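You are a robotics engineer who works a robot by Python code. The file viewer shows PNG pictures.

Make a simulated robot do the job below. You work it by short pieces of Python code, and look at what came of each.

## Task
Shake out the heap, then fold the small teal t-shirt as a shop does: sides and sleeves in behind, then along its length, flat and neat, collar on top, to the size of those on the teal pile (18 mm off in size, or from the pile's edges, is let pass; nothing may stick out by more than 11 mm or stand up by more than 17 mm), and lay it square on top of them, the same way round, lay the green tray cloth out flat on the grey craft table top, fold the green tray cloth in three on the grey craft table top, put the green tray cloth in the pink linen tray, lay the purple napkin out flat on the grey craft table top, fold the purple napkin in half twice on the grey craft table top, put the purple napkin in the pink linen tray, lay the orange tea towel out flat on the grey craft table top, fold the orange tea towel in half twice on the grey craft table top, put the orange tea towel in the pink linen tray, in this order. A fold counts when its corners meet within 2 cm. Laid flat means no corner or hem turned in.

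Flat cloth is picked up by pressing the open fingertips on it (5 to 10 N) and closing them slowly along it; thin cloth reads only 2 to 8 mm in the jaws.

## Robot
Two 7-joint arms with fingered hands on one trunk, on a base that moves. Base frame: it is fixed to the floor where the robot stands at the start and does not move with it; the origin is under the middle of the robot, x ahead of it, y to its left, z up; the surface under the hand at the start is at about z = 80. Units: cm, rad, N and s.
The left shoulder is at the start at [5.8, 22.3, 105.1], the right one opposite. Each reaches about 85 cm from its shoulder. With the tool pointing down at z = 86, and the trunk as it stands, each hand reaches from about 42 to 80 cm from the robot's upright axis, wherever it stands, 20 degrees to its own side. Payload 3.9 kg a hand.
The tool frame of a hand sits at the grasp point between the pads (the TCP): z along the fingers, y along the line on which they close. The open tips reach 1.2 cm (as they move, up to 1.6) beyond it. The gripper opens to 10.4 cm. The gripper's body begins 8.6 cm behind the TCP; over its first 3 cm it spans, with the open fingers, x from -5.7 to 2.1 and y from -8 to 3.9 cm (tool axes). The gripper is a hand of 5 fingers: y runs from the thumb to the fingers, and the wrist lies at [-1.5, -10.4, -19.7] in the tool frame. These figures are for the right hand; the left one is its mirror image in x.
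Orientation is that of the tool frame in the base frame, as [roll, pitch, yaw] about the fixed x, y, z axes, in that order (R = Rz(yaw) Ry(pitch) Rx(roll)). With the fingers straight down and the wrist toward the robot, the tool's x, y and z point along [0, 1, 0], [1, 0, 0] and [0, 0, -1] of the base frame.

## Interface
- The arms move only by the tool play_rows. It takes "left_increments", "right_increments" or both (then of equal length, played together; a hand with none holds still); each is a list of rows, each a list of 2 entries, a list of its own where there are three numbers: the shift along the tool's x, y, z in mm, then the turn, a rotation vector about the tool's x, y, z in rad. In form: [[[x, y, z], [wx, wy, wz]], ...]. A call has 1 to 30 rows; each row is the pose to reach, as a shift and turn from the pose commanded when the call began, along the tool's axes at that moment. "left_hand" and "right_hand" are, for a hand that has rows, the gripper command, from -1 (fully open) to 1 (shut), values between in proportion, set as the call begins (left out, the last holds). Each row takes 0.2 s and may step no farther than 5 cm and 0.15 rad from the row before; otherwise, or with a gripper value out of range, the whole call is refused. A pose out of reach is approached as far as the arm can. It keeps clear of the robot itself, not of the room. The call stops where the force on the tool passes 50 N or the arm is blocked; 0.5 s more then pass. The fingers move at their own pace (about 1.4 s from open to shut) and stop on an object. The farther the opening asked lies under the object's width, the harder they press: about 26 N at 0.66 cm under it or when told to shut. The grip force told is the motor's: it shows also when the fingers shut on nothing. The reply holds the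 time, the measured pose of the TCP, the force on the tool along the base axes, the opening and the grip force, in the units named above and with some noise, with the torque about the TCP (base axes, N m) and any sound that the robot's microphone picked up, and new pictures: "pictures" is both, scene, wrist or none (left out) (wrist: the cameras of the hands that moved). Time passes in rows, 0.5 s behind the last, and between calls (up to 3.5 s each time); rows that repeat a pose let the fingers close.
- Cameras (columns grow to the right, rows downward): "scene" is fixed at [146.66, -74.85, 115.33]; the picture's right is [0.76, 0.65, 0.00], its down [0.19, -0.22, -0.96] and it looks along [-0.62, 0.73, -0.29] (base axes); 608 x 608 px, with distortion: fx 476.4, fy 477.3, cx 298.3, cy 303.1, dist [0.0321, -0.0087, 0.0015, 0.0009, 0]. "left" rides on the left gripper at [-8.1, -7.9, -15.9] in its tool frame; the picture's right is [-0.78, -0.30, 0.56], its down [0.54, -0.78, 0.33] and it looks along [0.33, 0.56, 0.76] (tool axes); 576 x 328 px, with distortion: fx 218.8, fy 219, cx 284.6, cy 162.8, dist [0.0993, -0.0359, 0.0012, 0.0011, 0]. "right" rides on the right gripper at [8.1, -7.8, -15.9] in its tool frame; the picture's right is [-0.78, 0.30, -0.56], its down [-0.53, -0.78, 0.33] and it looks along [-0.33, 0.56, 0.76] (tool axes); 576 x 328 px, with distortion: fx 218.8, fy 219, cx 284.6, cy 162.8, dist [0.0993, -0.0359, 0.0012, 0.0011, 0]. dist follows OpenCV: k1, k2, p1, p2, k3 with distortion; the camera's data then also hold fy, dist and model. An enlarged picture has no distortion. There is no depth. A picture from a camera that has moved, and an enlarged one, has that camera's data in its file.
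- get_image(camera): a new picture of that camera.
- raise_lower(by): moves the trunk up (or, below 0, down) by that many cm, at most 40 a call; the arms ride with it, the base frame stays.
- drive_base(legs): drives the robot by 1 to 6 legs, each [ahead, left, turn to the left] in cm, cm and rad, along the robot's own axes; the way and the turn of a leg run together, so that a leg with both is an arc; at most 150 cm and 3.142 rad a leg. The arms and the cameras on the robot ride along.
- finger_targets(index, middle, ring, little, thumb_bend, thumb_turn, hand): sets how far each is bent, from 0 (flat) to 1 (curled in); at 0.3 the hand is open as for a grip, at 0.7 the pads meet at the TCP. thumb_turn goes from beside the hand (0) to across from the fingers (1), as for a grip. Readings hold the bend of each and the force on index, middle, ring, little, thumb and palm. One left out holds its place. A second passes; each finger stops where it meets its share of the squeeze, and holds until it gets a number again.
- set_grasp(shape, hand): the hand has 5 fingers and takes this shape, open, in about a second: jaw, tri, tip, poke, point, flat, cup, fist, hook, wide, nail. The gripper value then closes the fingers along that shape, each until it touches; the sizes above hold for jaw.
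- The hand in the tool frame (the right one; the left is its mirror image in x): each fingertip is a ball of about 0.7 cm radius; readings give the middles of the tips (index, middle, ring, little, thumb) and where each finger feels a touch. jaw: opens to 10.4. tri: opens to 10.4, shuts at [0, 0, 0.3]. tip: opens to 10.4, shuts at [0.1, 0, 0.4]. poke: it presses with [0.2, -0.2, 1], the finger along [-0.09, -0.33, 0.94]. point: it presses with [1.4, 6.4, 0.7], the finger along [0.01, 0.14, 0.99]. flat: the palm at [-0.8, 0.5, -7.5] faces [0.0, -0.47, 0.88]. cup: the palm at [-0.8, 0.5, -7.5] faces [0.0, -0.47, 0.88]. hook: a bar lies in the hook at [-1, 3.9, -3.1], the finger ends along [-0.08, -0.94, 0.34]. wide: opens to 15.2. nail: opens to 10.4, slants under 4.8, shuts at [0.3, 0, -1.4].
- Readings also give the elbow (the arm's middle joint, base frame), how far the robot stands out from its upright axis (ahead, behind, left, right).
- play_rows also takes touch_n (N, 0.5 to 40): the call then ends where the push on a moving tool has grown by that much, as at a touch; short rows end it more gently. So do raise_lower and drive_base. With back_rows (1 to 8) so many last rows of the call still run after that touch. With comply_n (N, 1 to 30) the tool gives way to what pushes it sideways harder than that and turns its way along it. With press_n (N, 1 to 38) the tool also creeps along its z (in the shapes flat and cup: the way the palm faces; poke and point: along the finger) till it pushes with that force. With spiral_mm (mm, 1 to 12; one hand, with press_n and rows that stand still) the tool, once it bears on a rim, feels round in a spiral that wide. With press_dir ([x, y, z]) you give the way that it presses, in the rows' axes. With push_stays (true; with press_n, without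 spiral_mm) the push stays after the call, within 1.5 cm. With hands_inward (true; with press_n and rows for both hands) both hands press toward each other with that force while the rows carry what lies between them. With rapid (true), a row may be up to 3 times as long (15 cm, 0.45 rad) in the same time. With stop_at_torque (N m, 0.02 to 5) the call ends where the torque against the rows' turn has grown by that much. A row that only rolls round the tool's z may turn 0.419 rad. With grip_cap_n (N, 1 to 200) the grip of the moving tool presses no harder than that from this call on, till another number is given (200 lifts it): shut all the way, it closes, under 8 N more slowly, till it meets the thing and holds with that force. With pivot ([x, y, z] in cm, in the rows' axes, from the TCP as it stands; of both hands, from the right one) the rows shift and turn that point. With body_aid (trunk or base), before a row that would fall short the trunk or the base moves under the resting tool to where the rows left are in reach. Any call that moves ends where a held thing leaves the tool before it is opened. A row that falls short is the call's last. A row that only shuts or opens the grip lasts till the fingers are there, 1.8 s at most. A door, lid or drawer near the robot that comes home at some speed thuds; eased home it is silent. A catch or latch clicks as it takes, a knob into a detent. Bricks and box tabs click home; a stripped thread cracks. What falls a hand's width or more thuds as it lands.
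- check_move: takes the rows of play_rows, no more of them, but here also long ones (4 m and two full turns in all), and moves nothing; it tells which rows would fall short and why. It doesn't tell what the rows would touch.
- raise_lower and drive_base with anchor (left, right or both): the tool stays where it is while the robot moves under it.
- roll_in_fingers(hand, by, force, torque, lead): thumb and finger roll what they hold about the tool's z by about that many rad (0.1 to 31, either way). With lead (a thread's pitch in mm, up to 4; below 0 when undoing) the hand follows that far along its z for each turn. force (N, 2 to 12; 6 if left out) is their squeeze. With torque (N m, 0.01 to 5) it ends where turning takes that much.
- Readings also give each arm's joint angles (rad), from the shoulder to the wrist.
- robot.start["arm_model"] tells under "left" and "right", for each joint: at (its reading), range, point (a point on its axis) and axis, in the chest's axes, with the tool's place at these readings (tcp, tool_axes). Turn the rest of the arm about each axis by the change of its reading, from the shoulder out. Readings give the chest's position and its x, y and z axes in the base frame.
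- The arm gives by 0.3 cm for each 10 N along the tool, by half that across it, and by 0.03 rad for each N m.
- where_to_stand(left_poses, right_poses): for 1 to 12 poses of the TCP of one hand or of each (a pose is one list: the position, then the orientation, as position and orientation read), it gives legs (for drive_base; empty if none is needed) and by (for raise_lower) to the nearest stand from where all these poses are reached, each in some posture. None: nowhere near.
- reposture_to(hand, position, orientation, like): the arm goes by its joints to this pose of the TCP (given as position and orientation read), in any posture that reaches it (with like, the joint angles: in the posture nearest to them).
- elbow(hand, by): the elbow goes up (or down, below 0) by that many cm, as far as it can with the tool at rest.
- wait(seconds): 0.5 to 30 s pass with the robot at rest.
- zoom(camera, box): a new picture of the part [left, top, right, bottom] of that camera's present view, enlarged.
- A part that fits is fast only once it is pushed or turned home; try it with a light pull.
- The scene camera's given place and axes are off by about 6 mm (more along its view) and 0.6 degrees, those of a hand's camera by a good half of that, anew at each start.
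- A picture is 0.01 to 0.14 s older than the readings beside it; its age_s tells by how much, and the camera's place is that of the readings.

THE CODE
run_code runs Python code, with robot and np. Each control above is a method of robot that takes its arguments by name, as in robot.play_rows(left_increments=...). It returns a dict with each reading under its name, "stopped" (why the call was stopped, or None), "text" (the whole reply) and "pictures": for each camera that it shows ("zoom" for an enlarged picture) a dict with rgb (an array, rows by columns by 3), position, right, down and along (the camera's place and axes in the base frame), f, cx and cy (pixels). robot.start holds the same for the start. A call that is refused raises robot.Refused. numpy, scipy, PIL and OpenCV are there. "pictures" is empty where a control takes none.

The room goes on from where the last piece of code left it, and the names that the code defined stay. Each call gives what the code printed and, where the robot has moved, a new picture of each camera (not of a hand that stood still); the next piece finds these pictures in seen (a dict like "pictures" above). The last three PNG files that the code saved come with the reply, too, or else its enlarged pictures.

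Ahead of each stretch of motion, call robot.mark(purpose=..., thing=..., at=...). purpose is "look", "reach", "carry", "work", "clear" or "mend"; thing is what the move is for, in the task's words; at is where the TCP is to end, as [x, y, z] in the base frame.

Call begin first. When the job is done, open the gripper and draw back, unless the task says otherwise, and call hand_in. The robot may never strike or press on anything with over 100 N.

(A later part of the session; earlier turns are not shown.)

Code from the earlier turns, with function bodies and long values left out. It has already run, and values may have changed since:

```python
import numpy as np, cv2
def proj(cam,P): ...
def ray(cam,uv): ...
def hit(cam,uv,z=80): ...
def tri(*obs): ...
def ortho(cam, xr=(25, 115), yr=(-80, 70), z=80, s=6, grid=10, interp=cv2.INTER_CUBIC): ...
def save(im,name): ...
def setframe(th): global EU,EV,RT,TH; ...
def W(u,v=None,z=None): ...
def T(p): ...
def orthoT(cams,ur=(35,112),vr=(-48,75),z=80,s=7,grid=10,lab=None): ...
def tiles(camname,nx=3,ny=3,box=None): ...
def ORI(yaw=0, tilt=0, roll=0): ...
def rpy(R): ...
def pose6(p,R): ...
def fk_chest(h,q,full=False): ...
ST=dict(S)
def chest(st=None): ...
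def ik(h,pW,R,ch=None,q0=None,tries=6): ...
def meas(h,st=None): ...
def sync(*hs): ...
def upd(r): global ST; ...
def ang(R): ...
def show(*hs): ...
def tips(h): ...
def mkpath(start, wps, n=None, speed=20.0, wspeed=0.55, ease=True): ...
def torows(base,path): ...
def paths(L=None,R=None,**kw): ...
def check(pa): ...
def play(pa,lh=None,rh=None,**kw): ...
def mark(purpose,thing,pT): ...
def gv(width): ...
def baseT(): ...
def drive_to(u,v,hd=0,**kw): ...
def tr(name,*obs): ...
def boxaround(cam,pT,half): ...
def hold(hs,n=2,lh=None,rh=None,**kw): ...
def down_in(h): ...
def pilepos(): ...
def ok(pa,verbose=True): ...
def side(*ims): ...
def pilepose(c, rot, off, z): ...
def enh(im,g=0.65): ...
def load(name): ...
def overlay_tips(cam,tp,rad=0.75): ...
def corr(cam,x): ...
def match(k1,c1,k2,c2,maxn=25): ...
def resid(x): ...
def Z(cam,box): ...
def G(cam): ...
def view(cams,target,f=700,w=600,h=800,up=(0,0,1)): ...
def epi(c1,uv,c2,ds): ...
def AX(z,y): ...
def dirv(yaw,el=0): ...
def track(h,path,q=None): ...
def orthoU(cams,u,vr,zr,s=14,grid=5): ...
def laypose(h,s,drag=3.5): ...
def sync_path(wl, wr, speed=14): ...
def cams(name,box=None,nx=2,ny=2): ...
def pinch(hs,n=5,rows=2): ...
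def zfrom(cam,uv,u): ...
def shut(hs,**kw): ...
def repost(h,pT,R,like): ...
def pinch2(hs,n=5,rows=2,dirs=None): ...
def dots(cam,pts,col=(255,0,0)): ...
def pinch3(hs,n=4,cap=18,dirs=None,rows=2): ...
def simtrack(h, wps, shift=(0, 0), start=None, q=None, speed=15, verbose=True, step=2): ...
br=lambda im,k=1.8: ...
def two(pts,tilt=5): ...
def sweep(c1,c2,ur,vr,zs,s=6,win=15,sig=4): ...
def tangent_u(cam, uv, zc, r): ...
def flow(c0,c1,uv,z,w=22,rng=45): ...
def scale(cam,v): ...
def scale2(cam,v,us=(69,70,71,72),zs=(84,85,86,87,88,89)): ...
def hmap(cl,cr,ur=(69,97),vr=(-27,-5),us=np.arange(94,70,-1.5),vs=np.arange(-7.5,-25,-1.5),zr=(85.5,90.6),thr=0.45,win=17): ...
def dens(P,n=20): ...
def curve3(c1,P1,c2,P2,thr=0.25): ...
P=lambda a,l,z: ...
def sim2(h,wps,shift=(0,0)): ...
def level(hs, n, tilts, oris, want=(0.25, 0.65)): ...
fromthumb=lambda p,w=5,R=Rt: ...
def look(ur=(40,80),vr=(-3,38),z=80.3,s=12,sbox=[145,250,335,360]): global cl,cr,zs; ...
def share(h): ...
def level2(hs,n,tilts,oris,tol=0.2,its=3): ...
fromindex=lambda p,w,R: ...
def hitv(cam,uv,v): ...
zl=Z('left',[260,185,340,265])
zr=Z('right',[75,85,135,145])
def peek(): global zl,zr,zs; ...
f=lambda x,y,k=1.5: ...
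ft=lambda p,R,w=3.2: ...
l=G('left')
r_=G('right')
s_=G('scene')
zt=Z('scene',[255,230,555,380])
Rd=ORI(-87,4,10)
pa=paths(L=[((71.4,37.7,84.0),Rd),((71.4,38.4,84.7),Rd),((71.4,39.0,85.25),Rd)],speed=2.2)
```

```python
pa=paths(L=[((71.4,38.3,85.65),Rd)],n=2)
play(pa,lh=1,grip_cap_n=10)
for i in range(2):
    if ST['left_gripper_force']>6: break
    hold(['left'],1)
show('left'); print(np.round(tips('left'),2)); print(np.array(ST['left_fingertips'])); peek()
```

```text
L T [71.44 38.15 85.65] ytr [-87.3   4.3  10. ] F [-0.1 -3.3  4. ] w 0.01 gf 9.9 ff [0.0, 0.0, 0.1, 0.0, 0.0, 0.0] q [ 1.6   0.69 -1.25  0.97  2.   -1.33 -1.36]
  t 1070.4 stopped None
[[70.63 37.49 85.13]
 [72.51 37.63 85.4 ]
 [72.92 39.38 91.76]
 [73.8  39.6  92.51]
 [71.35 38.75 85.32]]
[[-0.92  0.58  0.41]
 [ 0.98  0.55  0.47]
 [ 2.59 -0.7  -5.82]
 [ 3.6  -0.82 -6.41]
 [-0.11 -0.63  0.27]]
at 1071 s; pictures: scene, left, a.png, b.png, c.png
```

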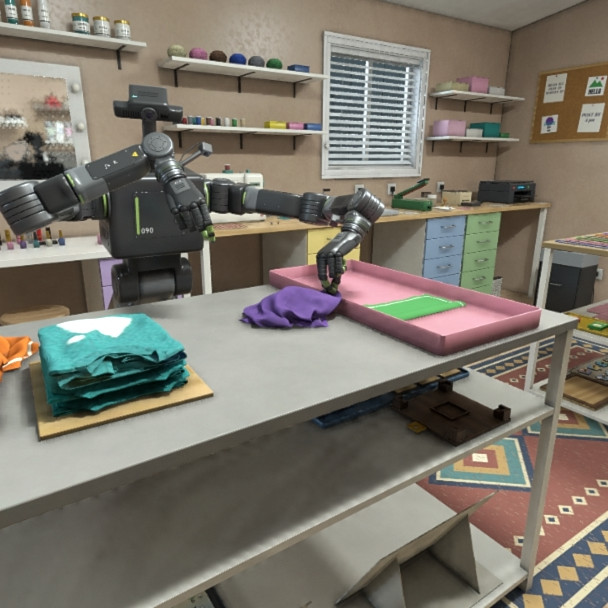

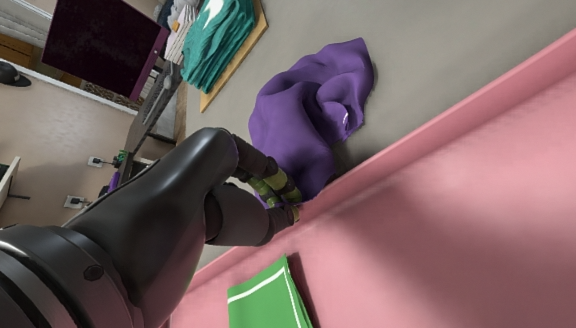

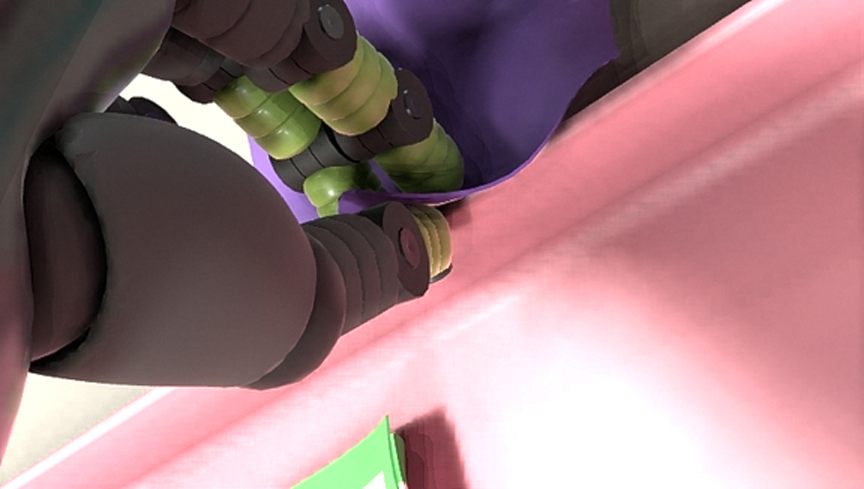

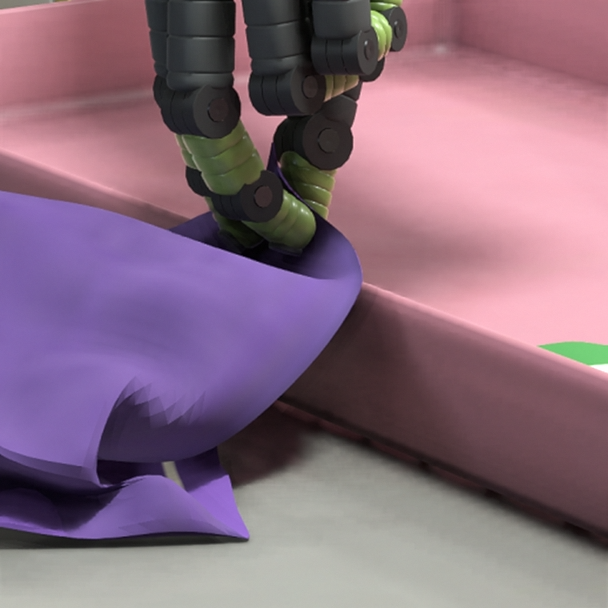

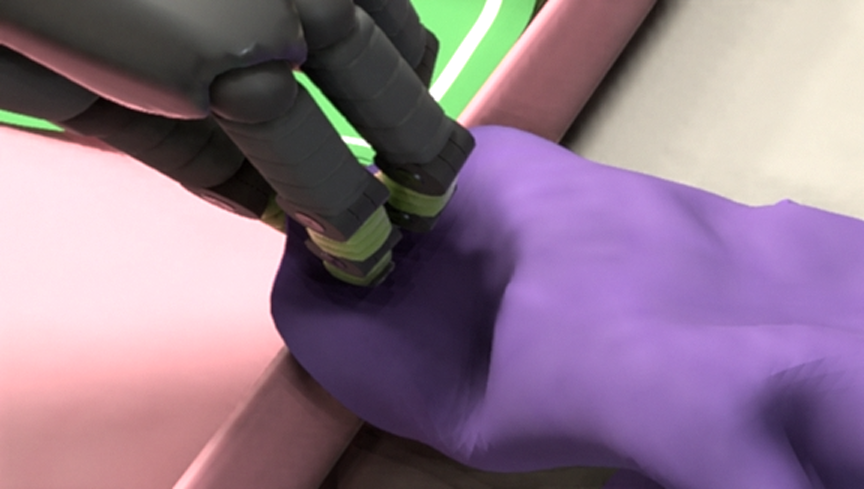

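```python
am=robot.start['arm_model']['left']; 
print([np.round(j['range'],2) for j in am['joints']] if 'joints' in am else am.keys())
for Rt_ in [ORI(-20,20,-10),ORI(-20,35,-10),ORI(-20,50,-10),ORI(-10,35,-25),ORI(0,30,-35),ORI(-35,40,0)]:
    print(np.round(ang(Rt_)),sim2('left',[((71,36,91),ORI(-80,8,8)),((68,27,105),ORI(-50,20,0)),((66,21,120),Rt_)]))
```

```text
dict_keys(['at', 'range', 'point', 'axis', 'slides', 'tcp', 'tool_axes'])
[-20.  20. -10.] (np.float64(0.0), array([ 1.61,  0.58, -1.34,  0.99,  1.51, -1.33, -1.31]), array([ 2.24,  0.8 , -1.23,  1.56,  2.01, -0.98,  0.68]), array([ 2.24,  0.58, -1.34,  1.46,  1.51, -1.19,  0.68]), array([ 38.,  52., 119.]))
[-20.  35. -10.] (np.float64(0.0), array([ 1.61,  0.69, -1.29,  0.99,  1.22, -1.33, -1.31]), array([ 2.13,  0.8 , -1.23,  1.71,  2.01, -0.91,  0.85]), array([ 2.13,  0.7 , -1.28,  1.71,  1.22, -1.  ,  0.85]), array([ 37.,  56., 115.]))
[-20.  50. -10.] (np.float64(0.0), array([ 1.61,  0.69, -1.27,  0.99,  0.83, -1.33, -1.31]), array([ 1.94,  0.84, -1.15,  1.9 ,  2.01, -0.78,  1.02]), array([ 1.94,  0.77, -1.15,  1.9 ,  0.83, -0.88,  1.02]), array([ 37.,  58., 110.]))
[-10.  35. -25.] (np.float64(0.0), array([ 1.61,  0.69, -1.28,  0.99,  1.2 , -1.33, -1.31]), array([ 2.08,  0.81, -1.23,  1.75,  2.01, -0.86,  1.04]), array([ 2.08,  0.75, -1.25,  1.75,  1.2 , -0.93,  1.04]), array([ 36.,  57., 114.]))
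[ -0.  30. -35.] (np.float64(0.0), array([ 1.61,  0.69, -1.28,  0.99,  1.18, -1.33, -1.31]), array([ 2.09,  0.81, -1.23,  1.76,  2.01, -0.87,  1.25]), array([ 2.09,  0.75, -1.26,  1.76,  1.18, -0.96,  1.25]), array([ 36.,  57., 114.]))
[-35.  40.   0.] (np.float64(0.0), array([ 1.61,  0.69, -1.27,  0.99,  1.28, -1.33, -1.31]), array([ 2.08,  0.8 , -1.23,  1.72,  2.01, -0.85,  0.59]), array([ 2.08,  0.74, -1.25,  1.72,  1.28, -0.86,  0.59]), array([ 36.,  57., 114.]))
at 1071 s; pictures: none, as the robot has not moved
```

```python
print(np.round(am['range'],2), np.round(robot.start['arm_model']['right']['range'],2))
RL=ORI(-25,28,-8)
RRw=ORI(-25,25,45)
print(sim2('right',[((54,2,100),RRw)]))
mark('carry','purple napkin',(66,21,121))
pa=sync_path([((71,36.5,91),ORI(-82,8,8)),((68,27,105),ORI(-52,20,0)),((66,21,121),RL)],[((58,10,99.3),ORI(-12,4,24)),((56,6,99.7),ORI(-18,14,34)),((54,2,100),RRw)],speed=14)
if ok(pa): play(pa)
show(); print(np.array(ST['left_fingertips']))
zs=Z('scene',[190,130,390,330]); save(zs['rgb'],'a.png')
```

```text
[[-1.15  2.97]
 [-0.4   2.57]
 [-2.57  2.57]
 [ 0.03  2.51]
 [-2.86  2.86]
 [-2.01  2.01]
 [-3.    3.  ]] [[-1.15  2.97]
 [-0.4   2.57]
 [-2.57  2.57]
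 [ 0.03  2.51]
 [-2.86  2.86]
 [-2.01  2.01]
 [-3.    3.  ]]
(np.float64(2.13), array([ 1.56,  0.53, -2.39,  2.02,  0.42, -1.63,  1.67]), array([ 2.64,  0.97, -1.13,  2.49,  1.  , -1.06,  2.69]), array([ 2.64,  0.81, -2.39,  2.49,  0.42, -1.06,  2.69]), array([ 29., -31., 122.]))
right hand would fall short: row 14, 15, 16 (row 14: joint 4 at its end (1 is at the shoulder); short by 0.6 cm and 0.035 rad; the last pose is in reach with the trunk moved by 10.0 cm; with body_aid the robot looks for a place from which the rows are in reach
L T [71.44 38.15 85.65] ytr [-87.3   4.3  10. ] F [-0.1 -3.3  4. ] w 0.01 gf 9.9 ff [0.0, 0.0, 0.1, 0.0, 0.0, 0.0] q [ 1.6   0.69 -1.25  0.97  2.   -1.33 -1.36]
R T [58.91 11.87 98.95] ytr [-10.1  -0.   19.9] F [ 0.3 -0.7  0.3] w 4.15 gf 0.1 ff [0.1, 0.0, 0.1, 0.0, 0.0, 0.0] q [ 1.75  0.48 -1.16  1.94  1.05 -1.65  1.63]
  t 1070.4 stopped None
[[-0.92  0.58  0.41]
 [ 0.98  0.55  0.47]
 [ 2.59 -0.7  -5.82]
 [ 3.6  -0.82 -6.41]
 [-0.11 -0.63  0.27]]
at 1071 s; pictures: scene, a.png
```

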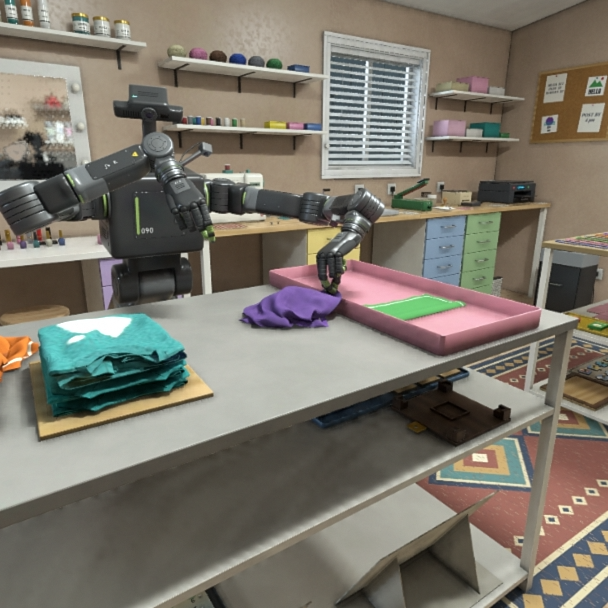

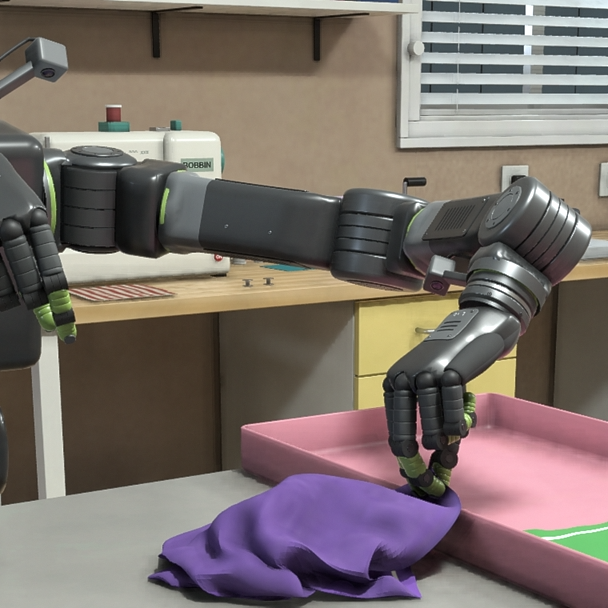

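```python
mark('carry','purple napkin',(70,23,121))
pa=paths(L=[((71.2,36.5,91),ORI(-82,8,8)),((70.5,28,105),ORI(-52,20,0)),((70,23,121),RL)],speed=14)
if ok(pa): play(pa)
show(); print(np.array(ST['left_fingertips']))
zs=Z('scene',[190,130,390,330]); save(zs['rgb'],'a.png'); save(br(G('right')['rgb'],1.3),'b.png')
```

```text
OK
L T [ 70.03  23.07 120.88] ytr [-25.1  28.   -7.7] F [-0.1 -0.1  0. ] w 0.01 gf 9.9 ff [0.1, 0.1, 0.0, 0.0, 0.0, 0.1] q [ 2.23  0.63 -1.39  1.4   1.55 -0.99  0.48]
R T [58.92 11.93 98.96] ytr [-10.1  -0.   19.9] F [0.7 0.  0. ] w 4.15 gf 0.2 ff [0.0, 0.0, 0.0, 0.0, 0.0, 0.0] q [ 1.75  0.48 -1.16  1.94  1.05 -1.65  1.63]
  t 1075.0 stopped None
[[-0.92  0.58  0.41]
 [ 0.88  0.28  0.42]
 [ 2.44 -0.38 -6.52]
 [ 3.65 -0.59 -7.01]
 [-0.11 -0.55  0.22]]
at 1076 s; pictures: scene, left, a.png, b.png
```

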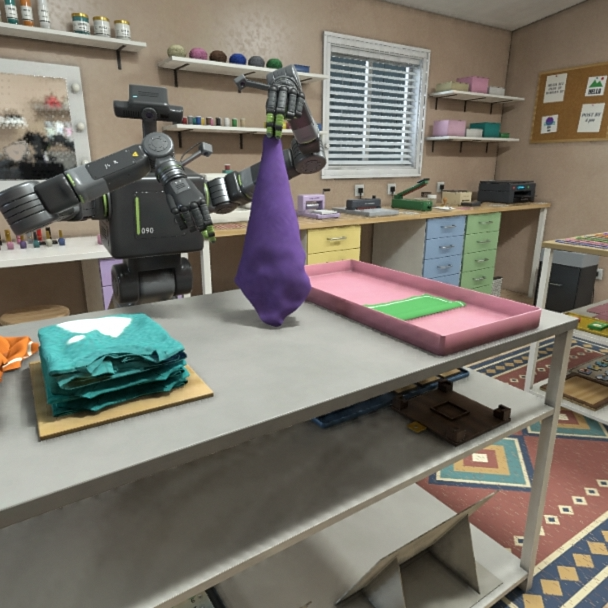

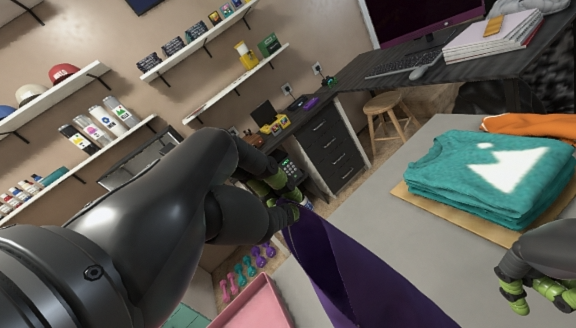

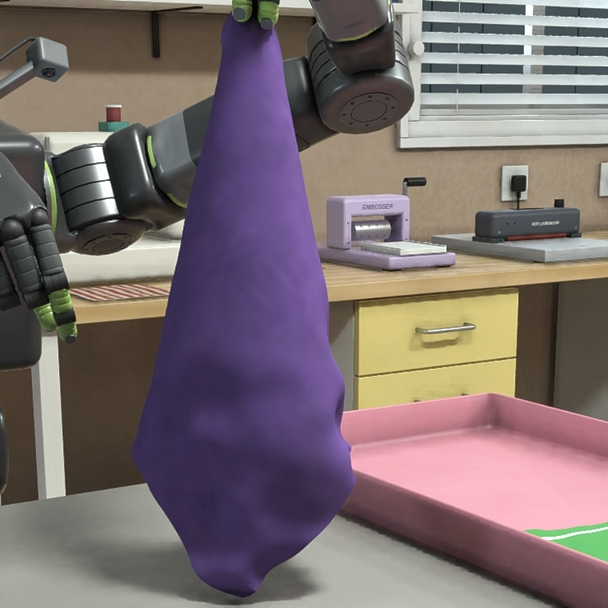

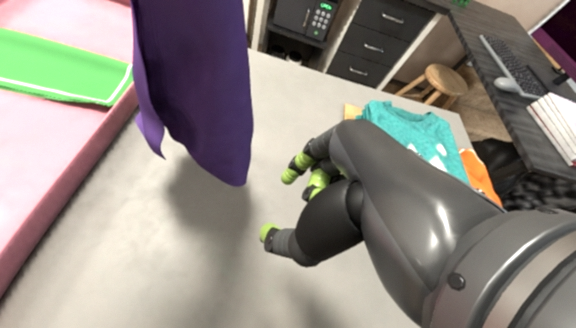

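```python
zr=Z('right',[60,0,330,200]); zl=Z('left',[250,180,500,328])
save(cv2.resize(br(zr['rgb'],1.9),None,fx=1.7,fy=1.7,interpolation=cv2.INTER_CUBIC),'a.png'); save(br(zl['rgb'],2.2),'b.png')
zs=Z('scene',[220,230,325,335]); save(br(zs['rgb'],1.6),'c.png')
print(T(zr['position']),T(zl['position']),T(zs['position']))
```

```text
[ 51.56  15.38 116.65] [ 54.09  23.75 132.32] [161.48 -29.69 115.44]
at 1078 s; pictures: a.png, b.png, c.png
```

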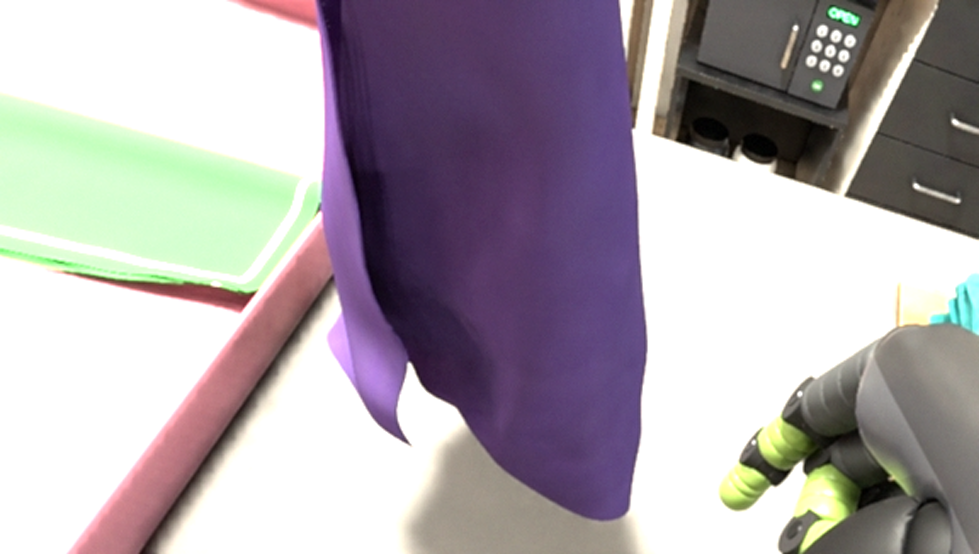

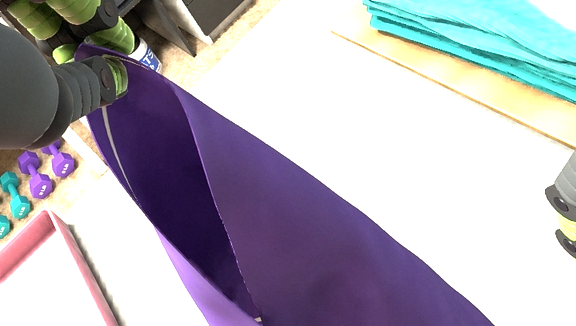

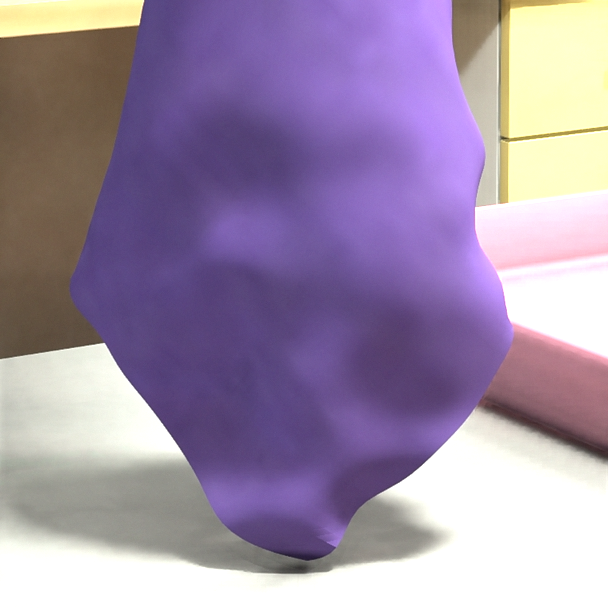

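```python
P0=T(meas('left')[0])
def onsphere(cam,uv,c,r):
    o=T(cam['position']); d=T(hit(cam,uv,80))-o; d/=np.linalg.norm(d)
    b=d@(o-c); q=b*b-((o-c)@(o-c)-r*r); return o+d*(-b+np.sqrt(q))
g=lambda x,y:(x/1.7,y/1.7)
for r in (27,28,29): print(r,np.round(onsphere(zr,g(410,443),P0,r),1))
print('rb',tr('rightbulge',(zr,g(625,515)),(zs,(72,290))))
for uv,r in [((397,410),27),((408,362),25),((378,300),22),((355,200),18),((328,340),30),((365,400),29)]: print(uv,np.round(onsphere(zr,g(*uv),P0,r),1))
print(curve3(zl,np.array([(137,205),(160,232),(200,272),(235,305),(258,324)]),zr,np.array([g(328,0),g(337,100),g(355,200),g(378,300),g(408,362)])))
```

```text
27 [62.3 23.1 95. ]
28 [62.9 23.5 93.8]
29 [63.5 23.9 92.6]
rightbulge [64.22 15.04 89.34] [0.11 0.11]
rb [64.22 15.04 89.34]
(397, 410) [63.7 24.2 94.7]
(408, 362) [64.7 23.9 96.5]
(378, 300) [64.7 24.3 99.6]
(355, 200) [ 64.4  23.9 103.8]
(328, 340) [67.9 29.3 91.6]
(365, 400) [65.  26.3 92.5]
[137 205] []
[160 232] []
[200 272] []
[235 305] [[68.3, 25.5, 106.5]]
[258 324] [[67.2, 25.1, 106.3]]
None
at 1078 s; pictures: none, as the robot has not moved
```

```python
zr_old=zr
Rg=ORI(-35,10,66); print(np.round(T(Rg.T),2))
Pg=np.array([64.5,25,95.2]); pre=Pg-7*T(Rg[:,2])
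print(pre,sim2('right',[((58.5,14.5,99),ORI(-22,5,42)),(pre,Rg),(Pg,Rg)]))
mark('reach','purple napkin',Pg)
pa=paths(R=[((58.5,14.5,99),ORI(-22,5,42)),(pre,Rg)],speed=12)
if ok(pa): play(pa,rh=gv(3.6))
show()
zr=Z('right',[150,60,420,260]); save(cv2.resize(br(zr['rgb'],1.7),None,fx=1.7,fy=1.7,interpolation=cv2.INTER_CUBIC),'a.png')
zs=Z('scene',[190,210,325,345]); save(br(zs['rgb'],1.3),'b.png')
```

```text
[[ 0.1   0.42  0.9 ]
 [ 0.81 -0.56  0.17]
 [ 0.58  0.71 -0.4 ]]
[60.43 20.05 98.  ] (np.float64(0.0), array([ 1.39,  0.21, -1.36,  1.88, -0.04, -1.63,  1.68]), array([ 1.73,  0.52, -1.15,  2.2 ,  1.01, -1.43,  2.48]), array([ 1.39,  0.21, -1.36,  1.88, -0.04, -1.43,  2.48]), array([ 44., -13.,  94.]))
OK
L T [ 70.06  23.12 120.85] ytr [-25.1  28.   -7.7] F [ 0.7 -0.3 -0.5] w 0.01 gf 10.5 ff [0.1, 0.0, 0.1, 0.1, 0.1, 0.0] q [ 2.23  0.63 -1.39  1.4   1.56 -0.99  0.48]
R T [60.39 20.08 97.95] ytr [-35.1  10.1  65.8] F [-0.1 -0.4  0.7] w 3.72 gf 0.0 ff [0.0, 0.0, 0.0, 0.0, 0.1, 0.0] q [ 1.41  0.34 -1.32  2.15  0.03 -1.58  2.45]
  t 1079.9 stopped None
at 1080 s; pictures: scene, right, a.png, b.png
```

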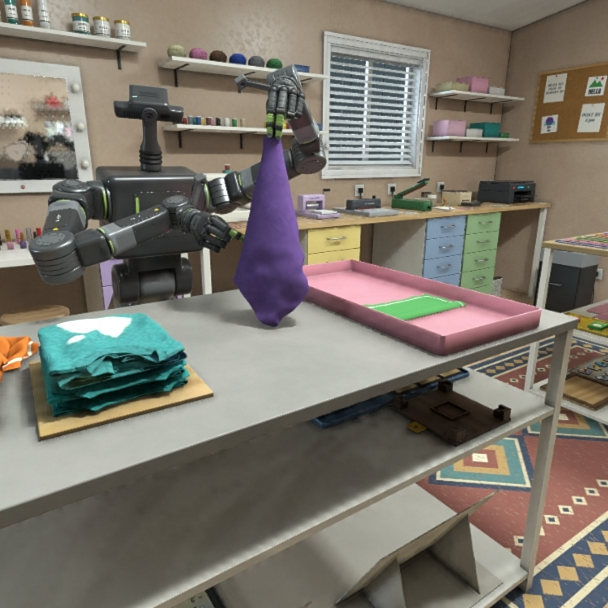

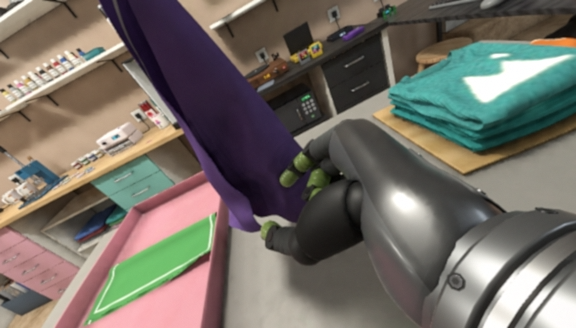

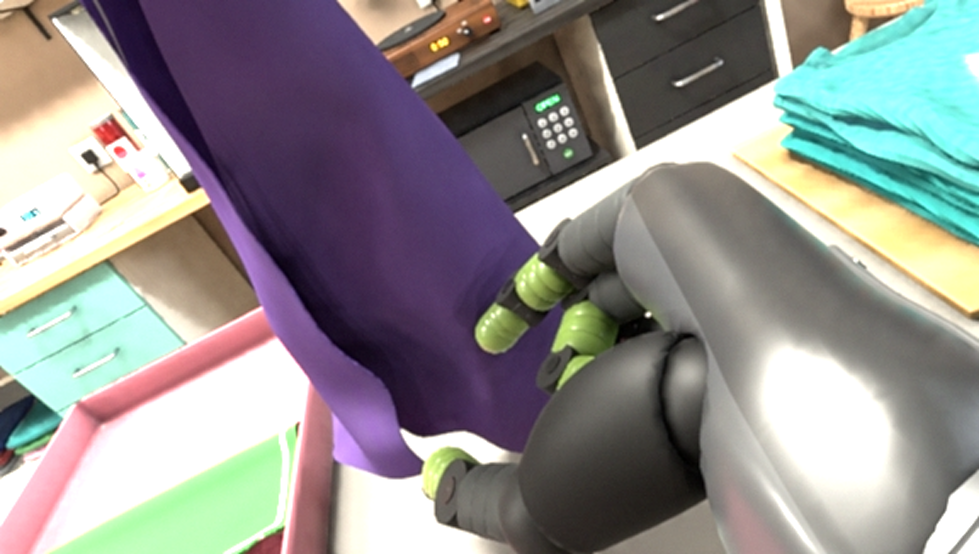

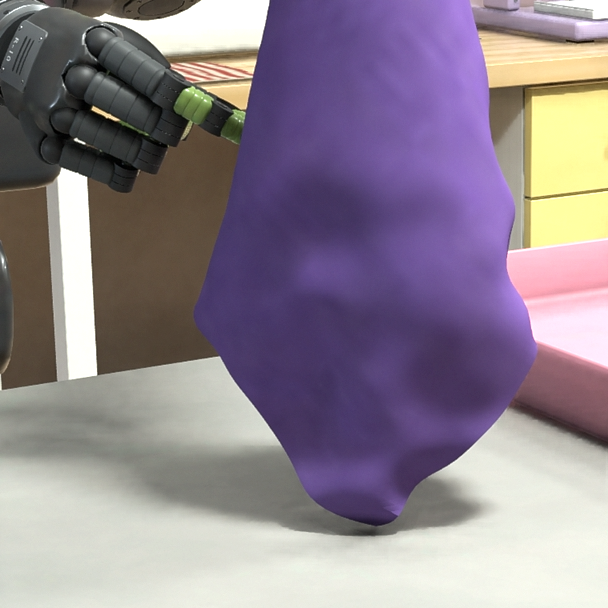

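```python
zr=Z('right',[195,150,335,250]); im=cv2.resize(br(zr['rgb'],1.7),None,fx=1.7,fy=1.7,interpolation=cv2.INTER_CUBIC); save(im,'a.png')
zr_mid=Z('right',[150,60,420,260])
hem_new=np.array([g(215,170),g(250,235),g(290,285),g(330,340),g(380,380),g(397,415),g(402,440),g(425,463),g(440,472)])
hem_old=np.array([g(337,100),g(355,200),g(368,260),g(378,300),g(395,335),g(408,362),g(400,395),g(397,415),g(410,443)])
curve3(zr_old,hem_old,zr_mid,hem_new)
low_new=np.array([g(333,440),g(335,460),g(365,470),g(390,477),g(420,473),g(445,472)])
curve3(zr_old,np.array([g(328,340),g(345,372),g(365,400),g(385,428),g(410,443)]),zr_mid,low_new)
print(np.round(tips('right'),1))
```

```text
[198.24  58.82] [[66.6, 25.1, 104.9]]
[208.82 117.65] [[66.0, 24.9, 102.2]]
[216.47 152.94] [[65.6, 24.8, 100.3]]
[222.35 176.47] [[65.1, 24.5, 99.1]]
[232.35 197.06] [[64.7, 24.1, 97.9]]
[240.   212.94] [[66.3, 24.9, 94.1], [68.5, 26.3, 90.8]]
[235.29 232.35] [[63.3, 23.6, 96.4], [65.1, 24.9, 93.3]]
[233.53 244.12] [[62.0, 23.1, 97.5], [63.7, 24.2, 94.2]]
[241.18 260.59] [[63.2, 23.7, 93.2]]
[192.94 200.  ] [[65.9, 27.6, 94.7], [67.5, 29.0, 92.3]]
[202.94 218.82] [[66.1, 27.6, 92.5]]
[214.71 235.29] [[65.1, 26.4, 92.3]]
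[226.47 251.76] [[63.6, 24.8, 93.3]]
[241.18 260.59] [[63.3, 23.8, 93.0]]
[[62.6 18.9 98.2]
 [57.2 16.7 99.1]
 [56.4 15.4 97.8]
 [55.8 14.6 97.1]
 [58.4 21.7 97.4]]
at 1080 s; pictures: a.png
```

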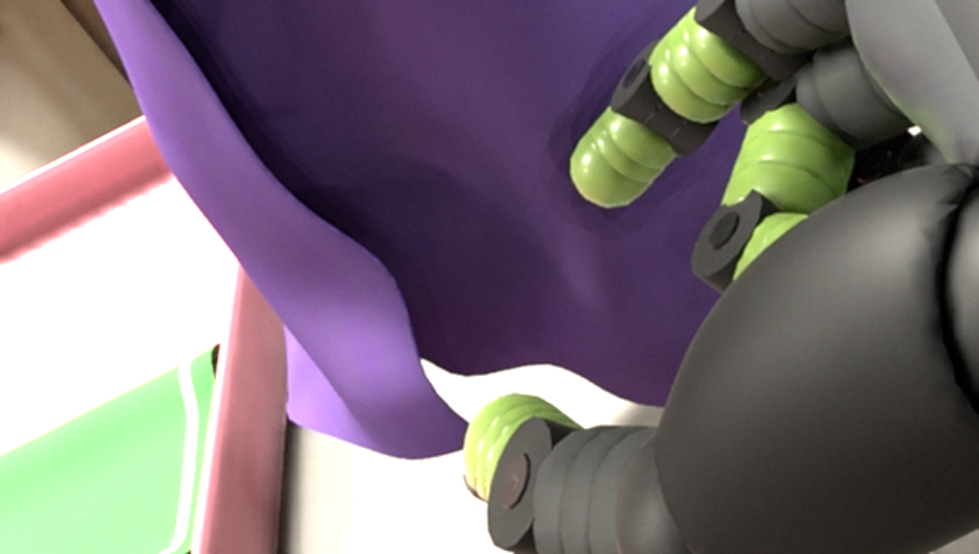

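```python
Pg=np.array([64.6,25.2,94.7])
pa=paths(R=[((62.2,22.2,96.2),Rg),(Pg,Rg)],speed=8)
play(pa,rh=gv(3.0))
show('right'); print(np.round(tips('right'),1))
zr=Z('right',[205,140,345,250]); im=cv2.resize(br(zr['rgb'],1.7),None,fx=1.7,fy=1.7,interpolation=cv2.INTER_CUBIC); save(im,'a.png')
```

```text
R T [64.68 25.21 94.71] ytr [-35.1  10.1  65.8] F [ 1.1 -0.6  0. ] w 2.65 gf 0.1 ff [0.0, 0.1, 0.0, 0.0, 0.1, 0.1] q [ 1.4   0.21 -1.38  1.88 -0.04 -1.44  2.49]
  t 1082.2 stopped None
[[66.7 24.2 95. ]
 [61.5 21.7 95.7]
 [60.7 20.8 94.5]
 [60.  19.8 93.8]
 [63.  26.7 94.2]]
at 1082 s; pictures: scene, right, a.png
```

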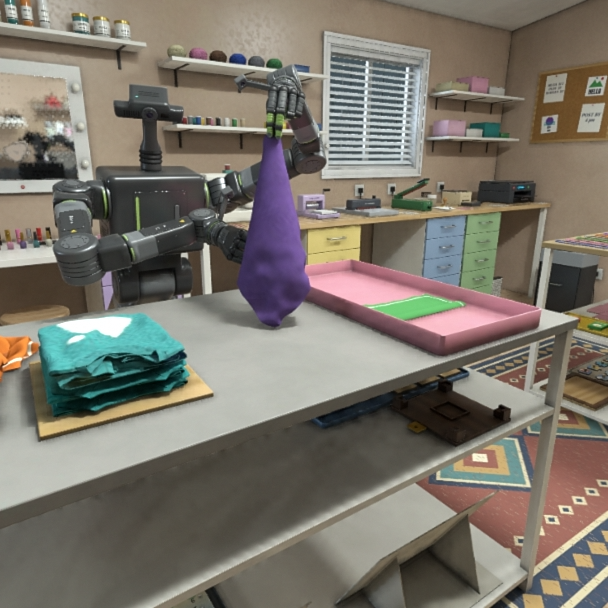

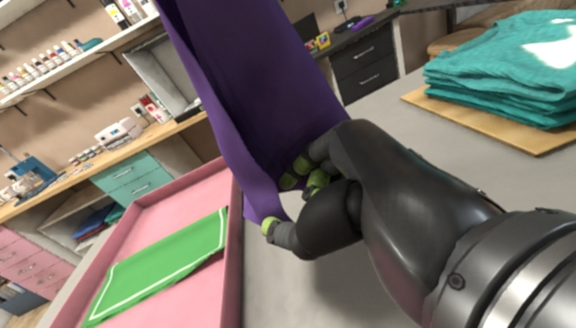

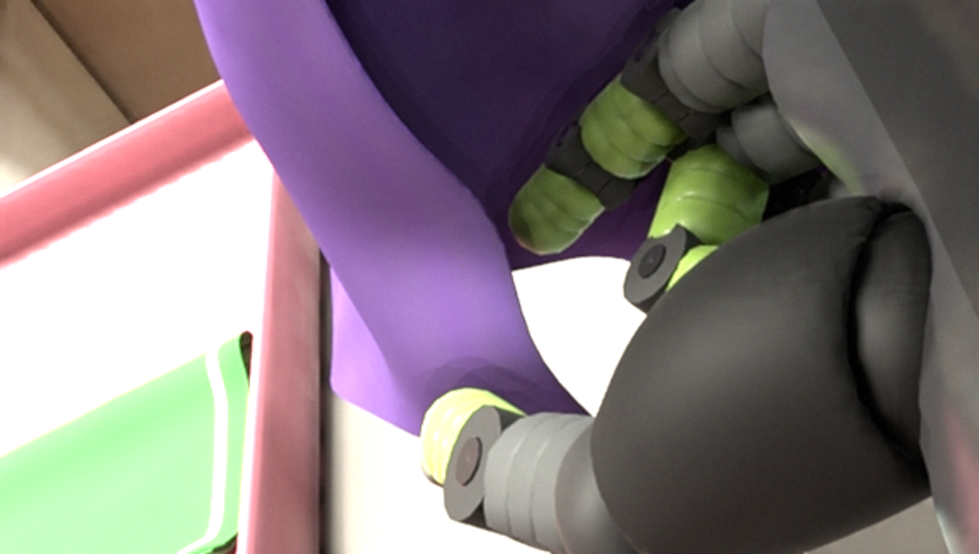

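```python
Pg=np.array([65.5,26.5,94.5])
play(paths(R=[(Pg,Rg)],speed=6))
show('right')
zr=Z('right',[205,140,345,250]); im=cv2.resize(br(zr['rgb'],1.7),None,fx=1.7,fy=1.7,interpolation=cv2.INTER_CUBIC)
p,R_=meas('right')
for d,c in [((0,0,0.35),(255,0,0)),((0,0,-1.5),(255,255,0)),((-1.5,0,0.35),(0,255,255))]:
    q=proj(zr,(p+R_@np.array(d))[None])[0]*1.7; cv2.circle(im,(int(q[0]),int(q[1])),4,c,-1)
save(im,'a.png')
```

```text
R T [65.57 26.46 94.37] ytr [-35.1  10.1  65.8] F [-0.1  0.7  1.1] w 2.65 gf 0.1 ff [0.1, 0.0, 0.1, 0.0, 0.1, 0.1] q [ 1.39  0.17 -1.38  1.82 -0.05 -1.41  2.49]
  t 1084.2 stopped None
at 1084 s; pictures: scene, right, a.png
```

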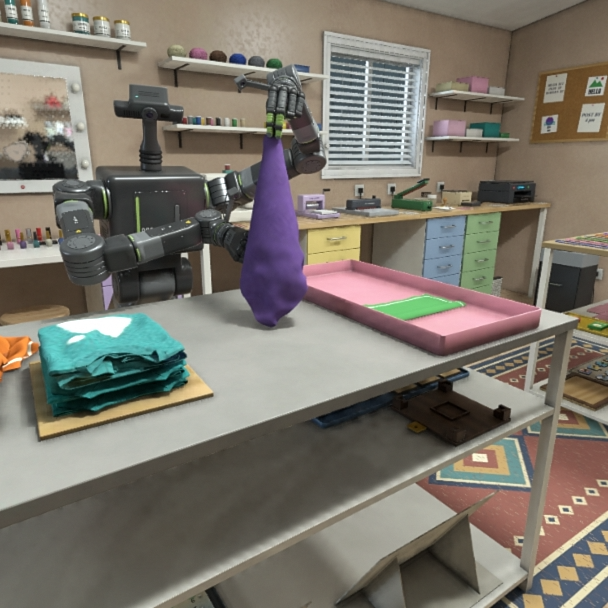

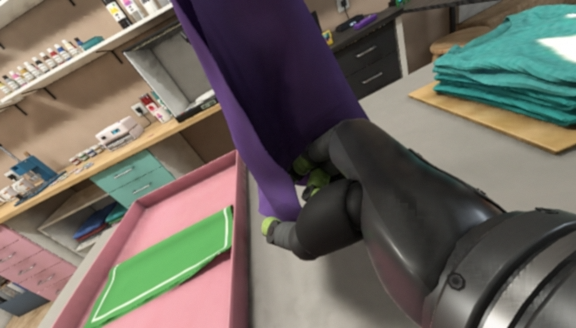

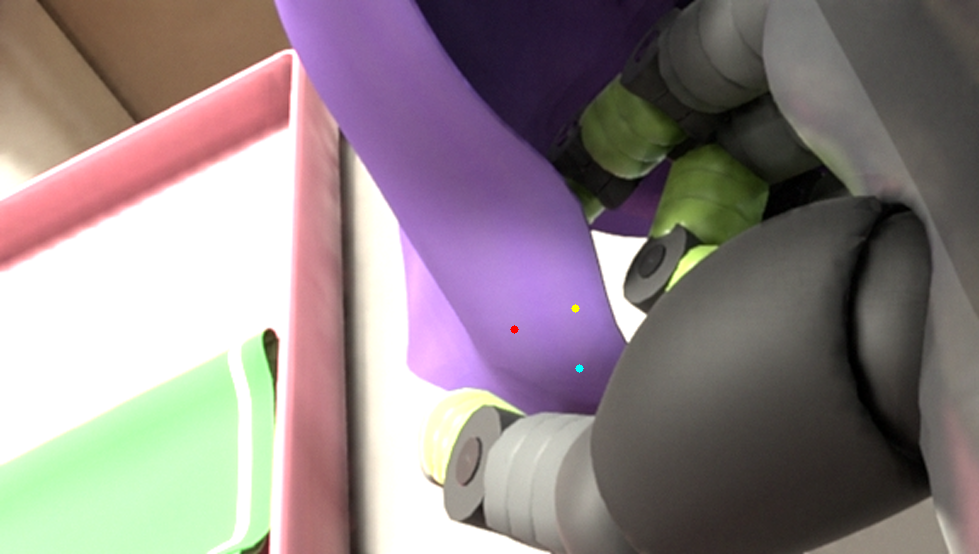

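```python
hold(['right'],1,rh=1,grip_cap_n=13)
for i in range(2):
    if ST['right_gripper_force']>8: break
    hold(['right'],1)
show('right'); print(np.array(ST['right_fingertips']))
zr=Z('right',[205,140,345,250]); save(cv2.resize(br(zr['rgb'],1.7),None,fx=1.7,fy=1.7,interpolation=cv2.INTER_CUBIC),'a.png')
RL2=ORI(68,8,-48); RR2=ORI(8,30,14)
wl=[((70,25.5,119),ORI(5,28,-20)),((70,28.5,117.5),ORI(38,20,-36)),((70,30,116),RL2)]
wr=[((61.5,19,98.5),ORI(-30,12,58)),((63,9.5,106.5),ORI(-10,22,36)),((70,5,116),RR2)]
print(sim2('left',wl)); print(sim2('right',wr))
pa=sync_path(wl,wr,speed=12); ok(pa); print(len(pa['left']),np.round([np.linalg.norm(a[0]-b[0]) for a,b in zip(pa['left'],pa['right'])],1))
```

```text
R T [65.57 26.46 94.37] ytr [-35.1  10.1  65.8] F [ 0.5 -0.   0.4] w 0.0 gf 12.7 ff [0.1, 0.0, 0.0, 0.1, 0.0, 0.1] q [ 1.39  0.17 -1.38  1.82 -0.05 -1.41  2.49]
  t 1087.9 stopped None
[[ 0.23  0.29  0.34]
 [-0.9  -0.39 -5.31]
 [-2.5  -0.82 -6.13]
 [-3.61 -0.85 -6.68]
 [-0.03 -0.87  0.46]]
(np.float64(0.0), array([ 2.23,  0.53, -1.54,  1.42,  0.9 , -1.74,  0.58]), array([ 2.27,  0.68, -1.41,  1.71,  1.5 , -0.98,  2.36]), array([ 2.24,  0.53, -1.54,  1.66,  0.9 , -1.74,  2.36]), array([ 38.,  51., 119.]))
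(np.float64(0.0), array([ 1.4 ,  0.21, -1.37,  1.65, -0.01, -1.5 ,  0.96]), array([ 1.99,  0.72, -1.18,  2.15,  1.05, -1.15,  2.46]), array([ 1.99,  0.64, -1.19,  1.65,  1.05, -1.15,  0.96]), array([ 39., -27., 112.]))
OK
17 [26.3 25.5 24.8 24.  23.3 22.7 22.4 22.3 22.6 22.9 23.1 23.4 23.7 24.  24.3 24.7 25. ]
at 1090 s; pictures: scene, right, a.png
```

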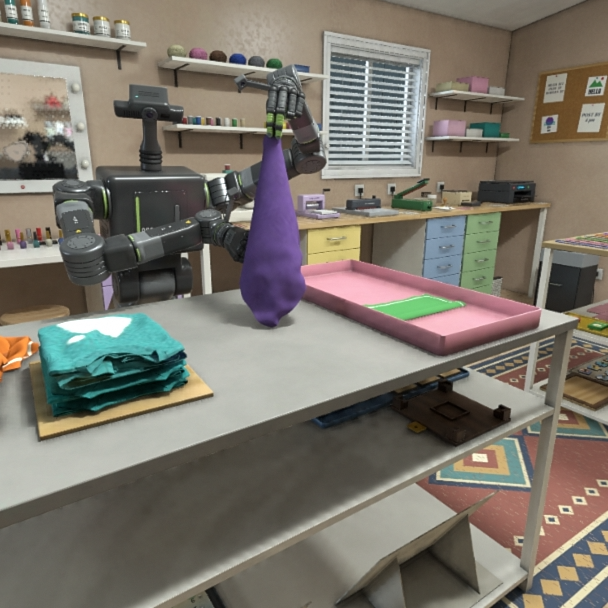

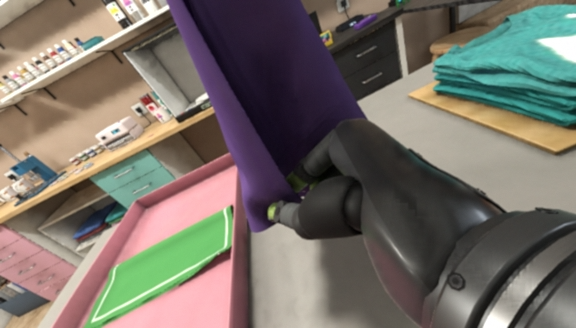

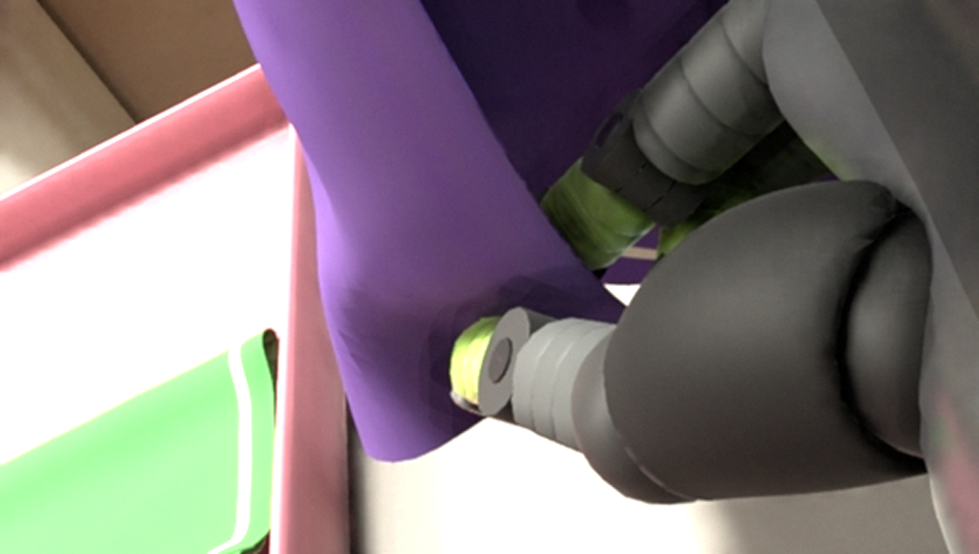

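```python
mark('work','purple napkin',(70,5,116))
play(pa)
show(); print(np.array(ST['left_fingertips']))
zs=Z('scene',[170,130,370,330]); save(zs['rgb'],'a.png')
save(np.vstack([br(Z('left',[200,120,420,300])['rgb'],1.5),br(Z('right',[160,120,380,300])['rgb'],1.5)]),'b.png')
```

```text
L T [ 69.97  30.08 115.78] ytr [ 67.7   8.  -47.8] F [-0.5 -0.5 -0.4] w 0.01 gf 10.3 ff [0.0, 0.1, 0.1, 0.1, 0.0, 0.1] q [ 2.26  0.55 -1.56  1.68  0.92 -1.74  2.37]
R T [ 70.     5.04 115.99] ytr [ 8.1 30.1 14.2] F [0.3 0.5 0.2] w 0.0 gf 12.9 ff [0.0, 0.1, 0.1, 0.0, 0.0, 0.1] q [ 2.    0.65 -1.19  1.66  1.05 -1.15  0.97]
  t 1094.5 stopped None
[[-1.02  0.65  0.44]
 [ 0.87  0.21  0.46]
 [ 2.44 -0.38 -6.52]
 [ 3.65 -0.59 -7.01]
 [-0.1  -0.45  0.28]]
at 1095 s; pictures: scene, right, left, a.png, b.png
```

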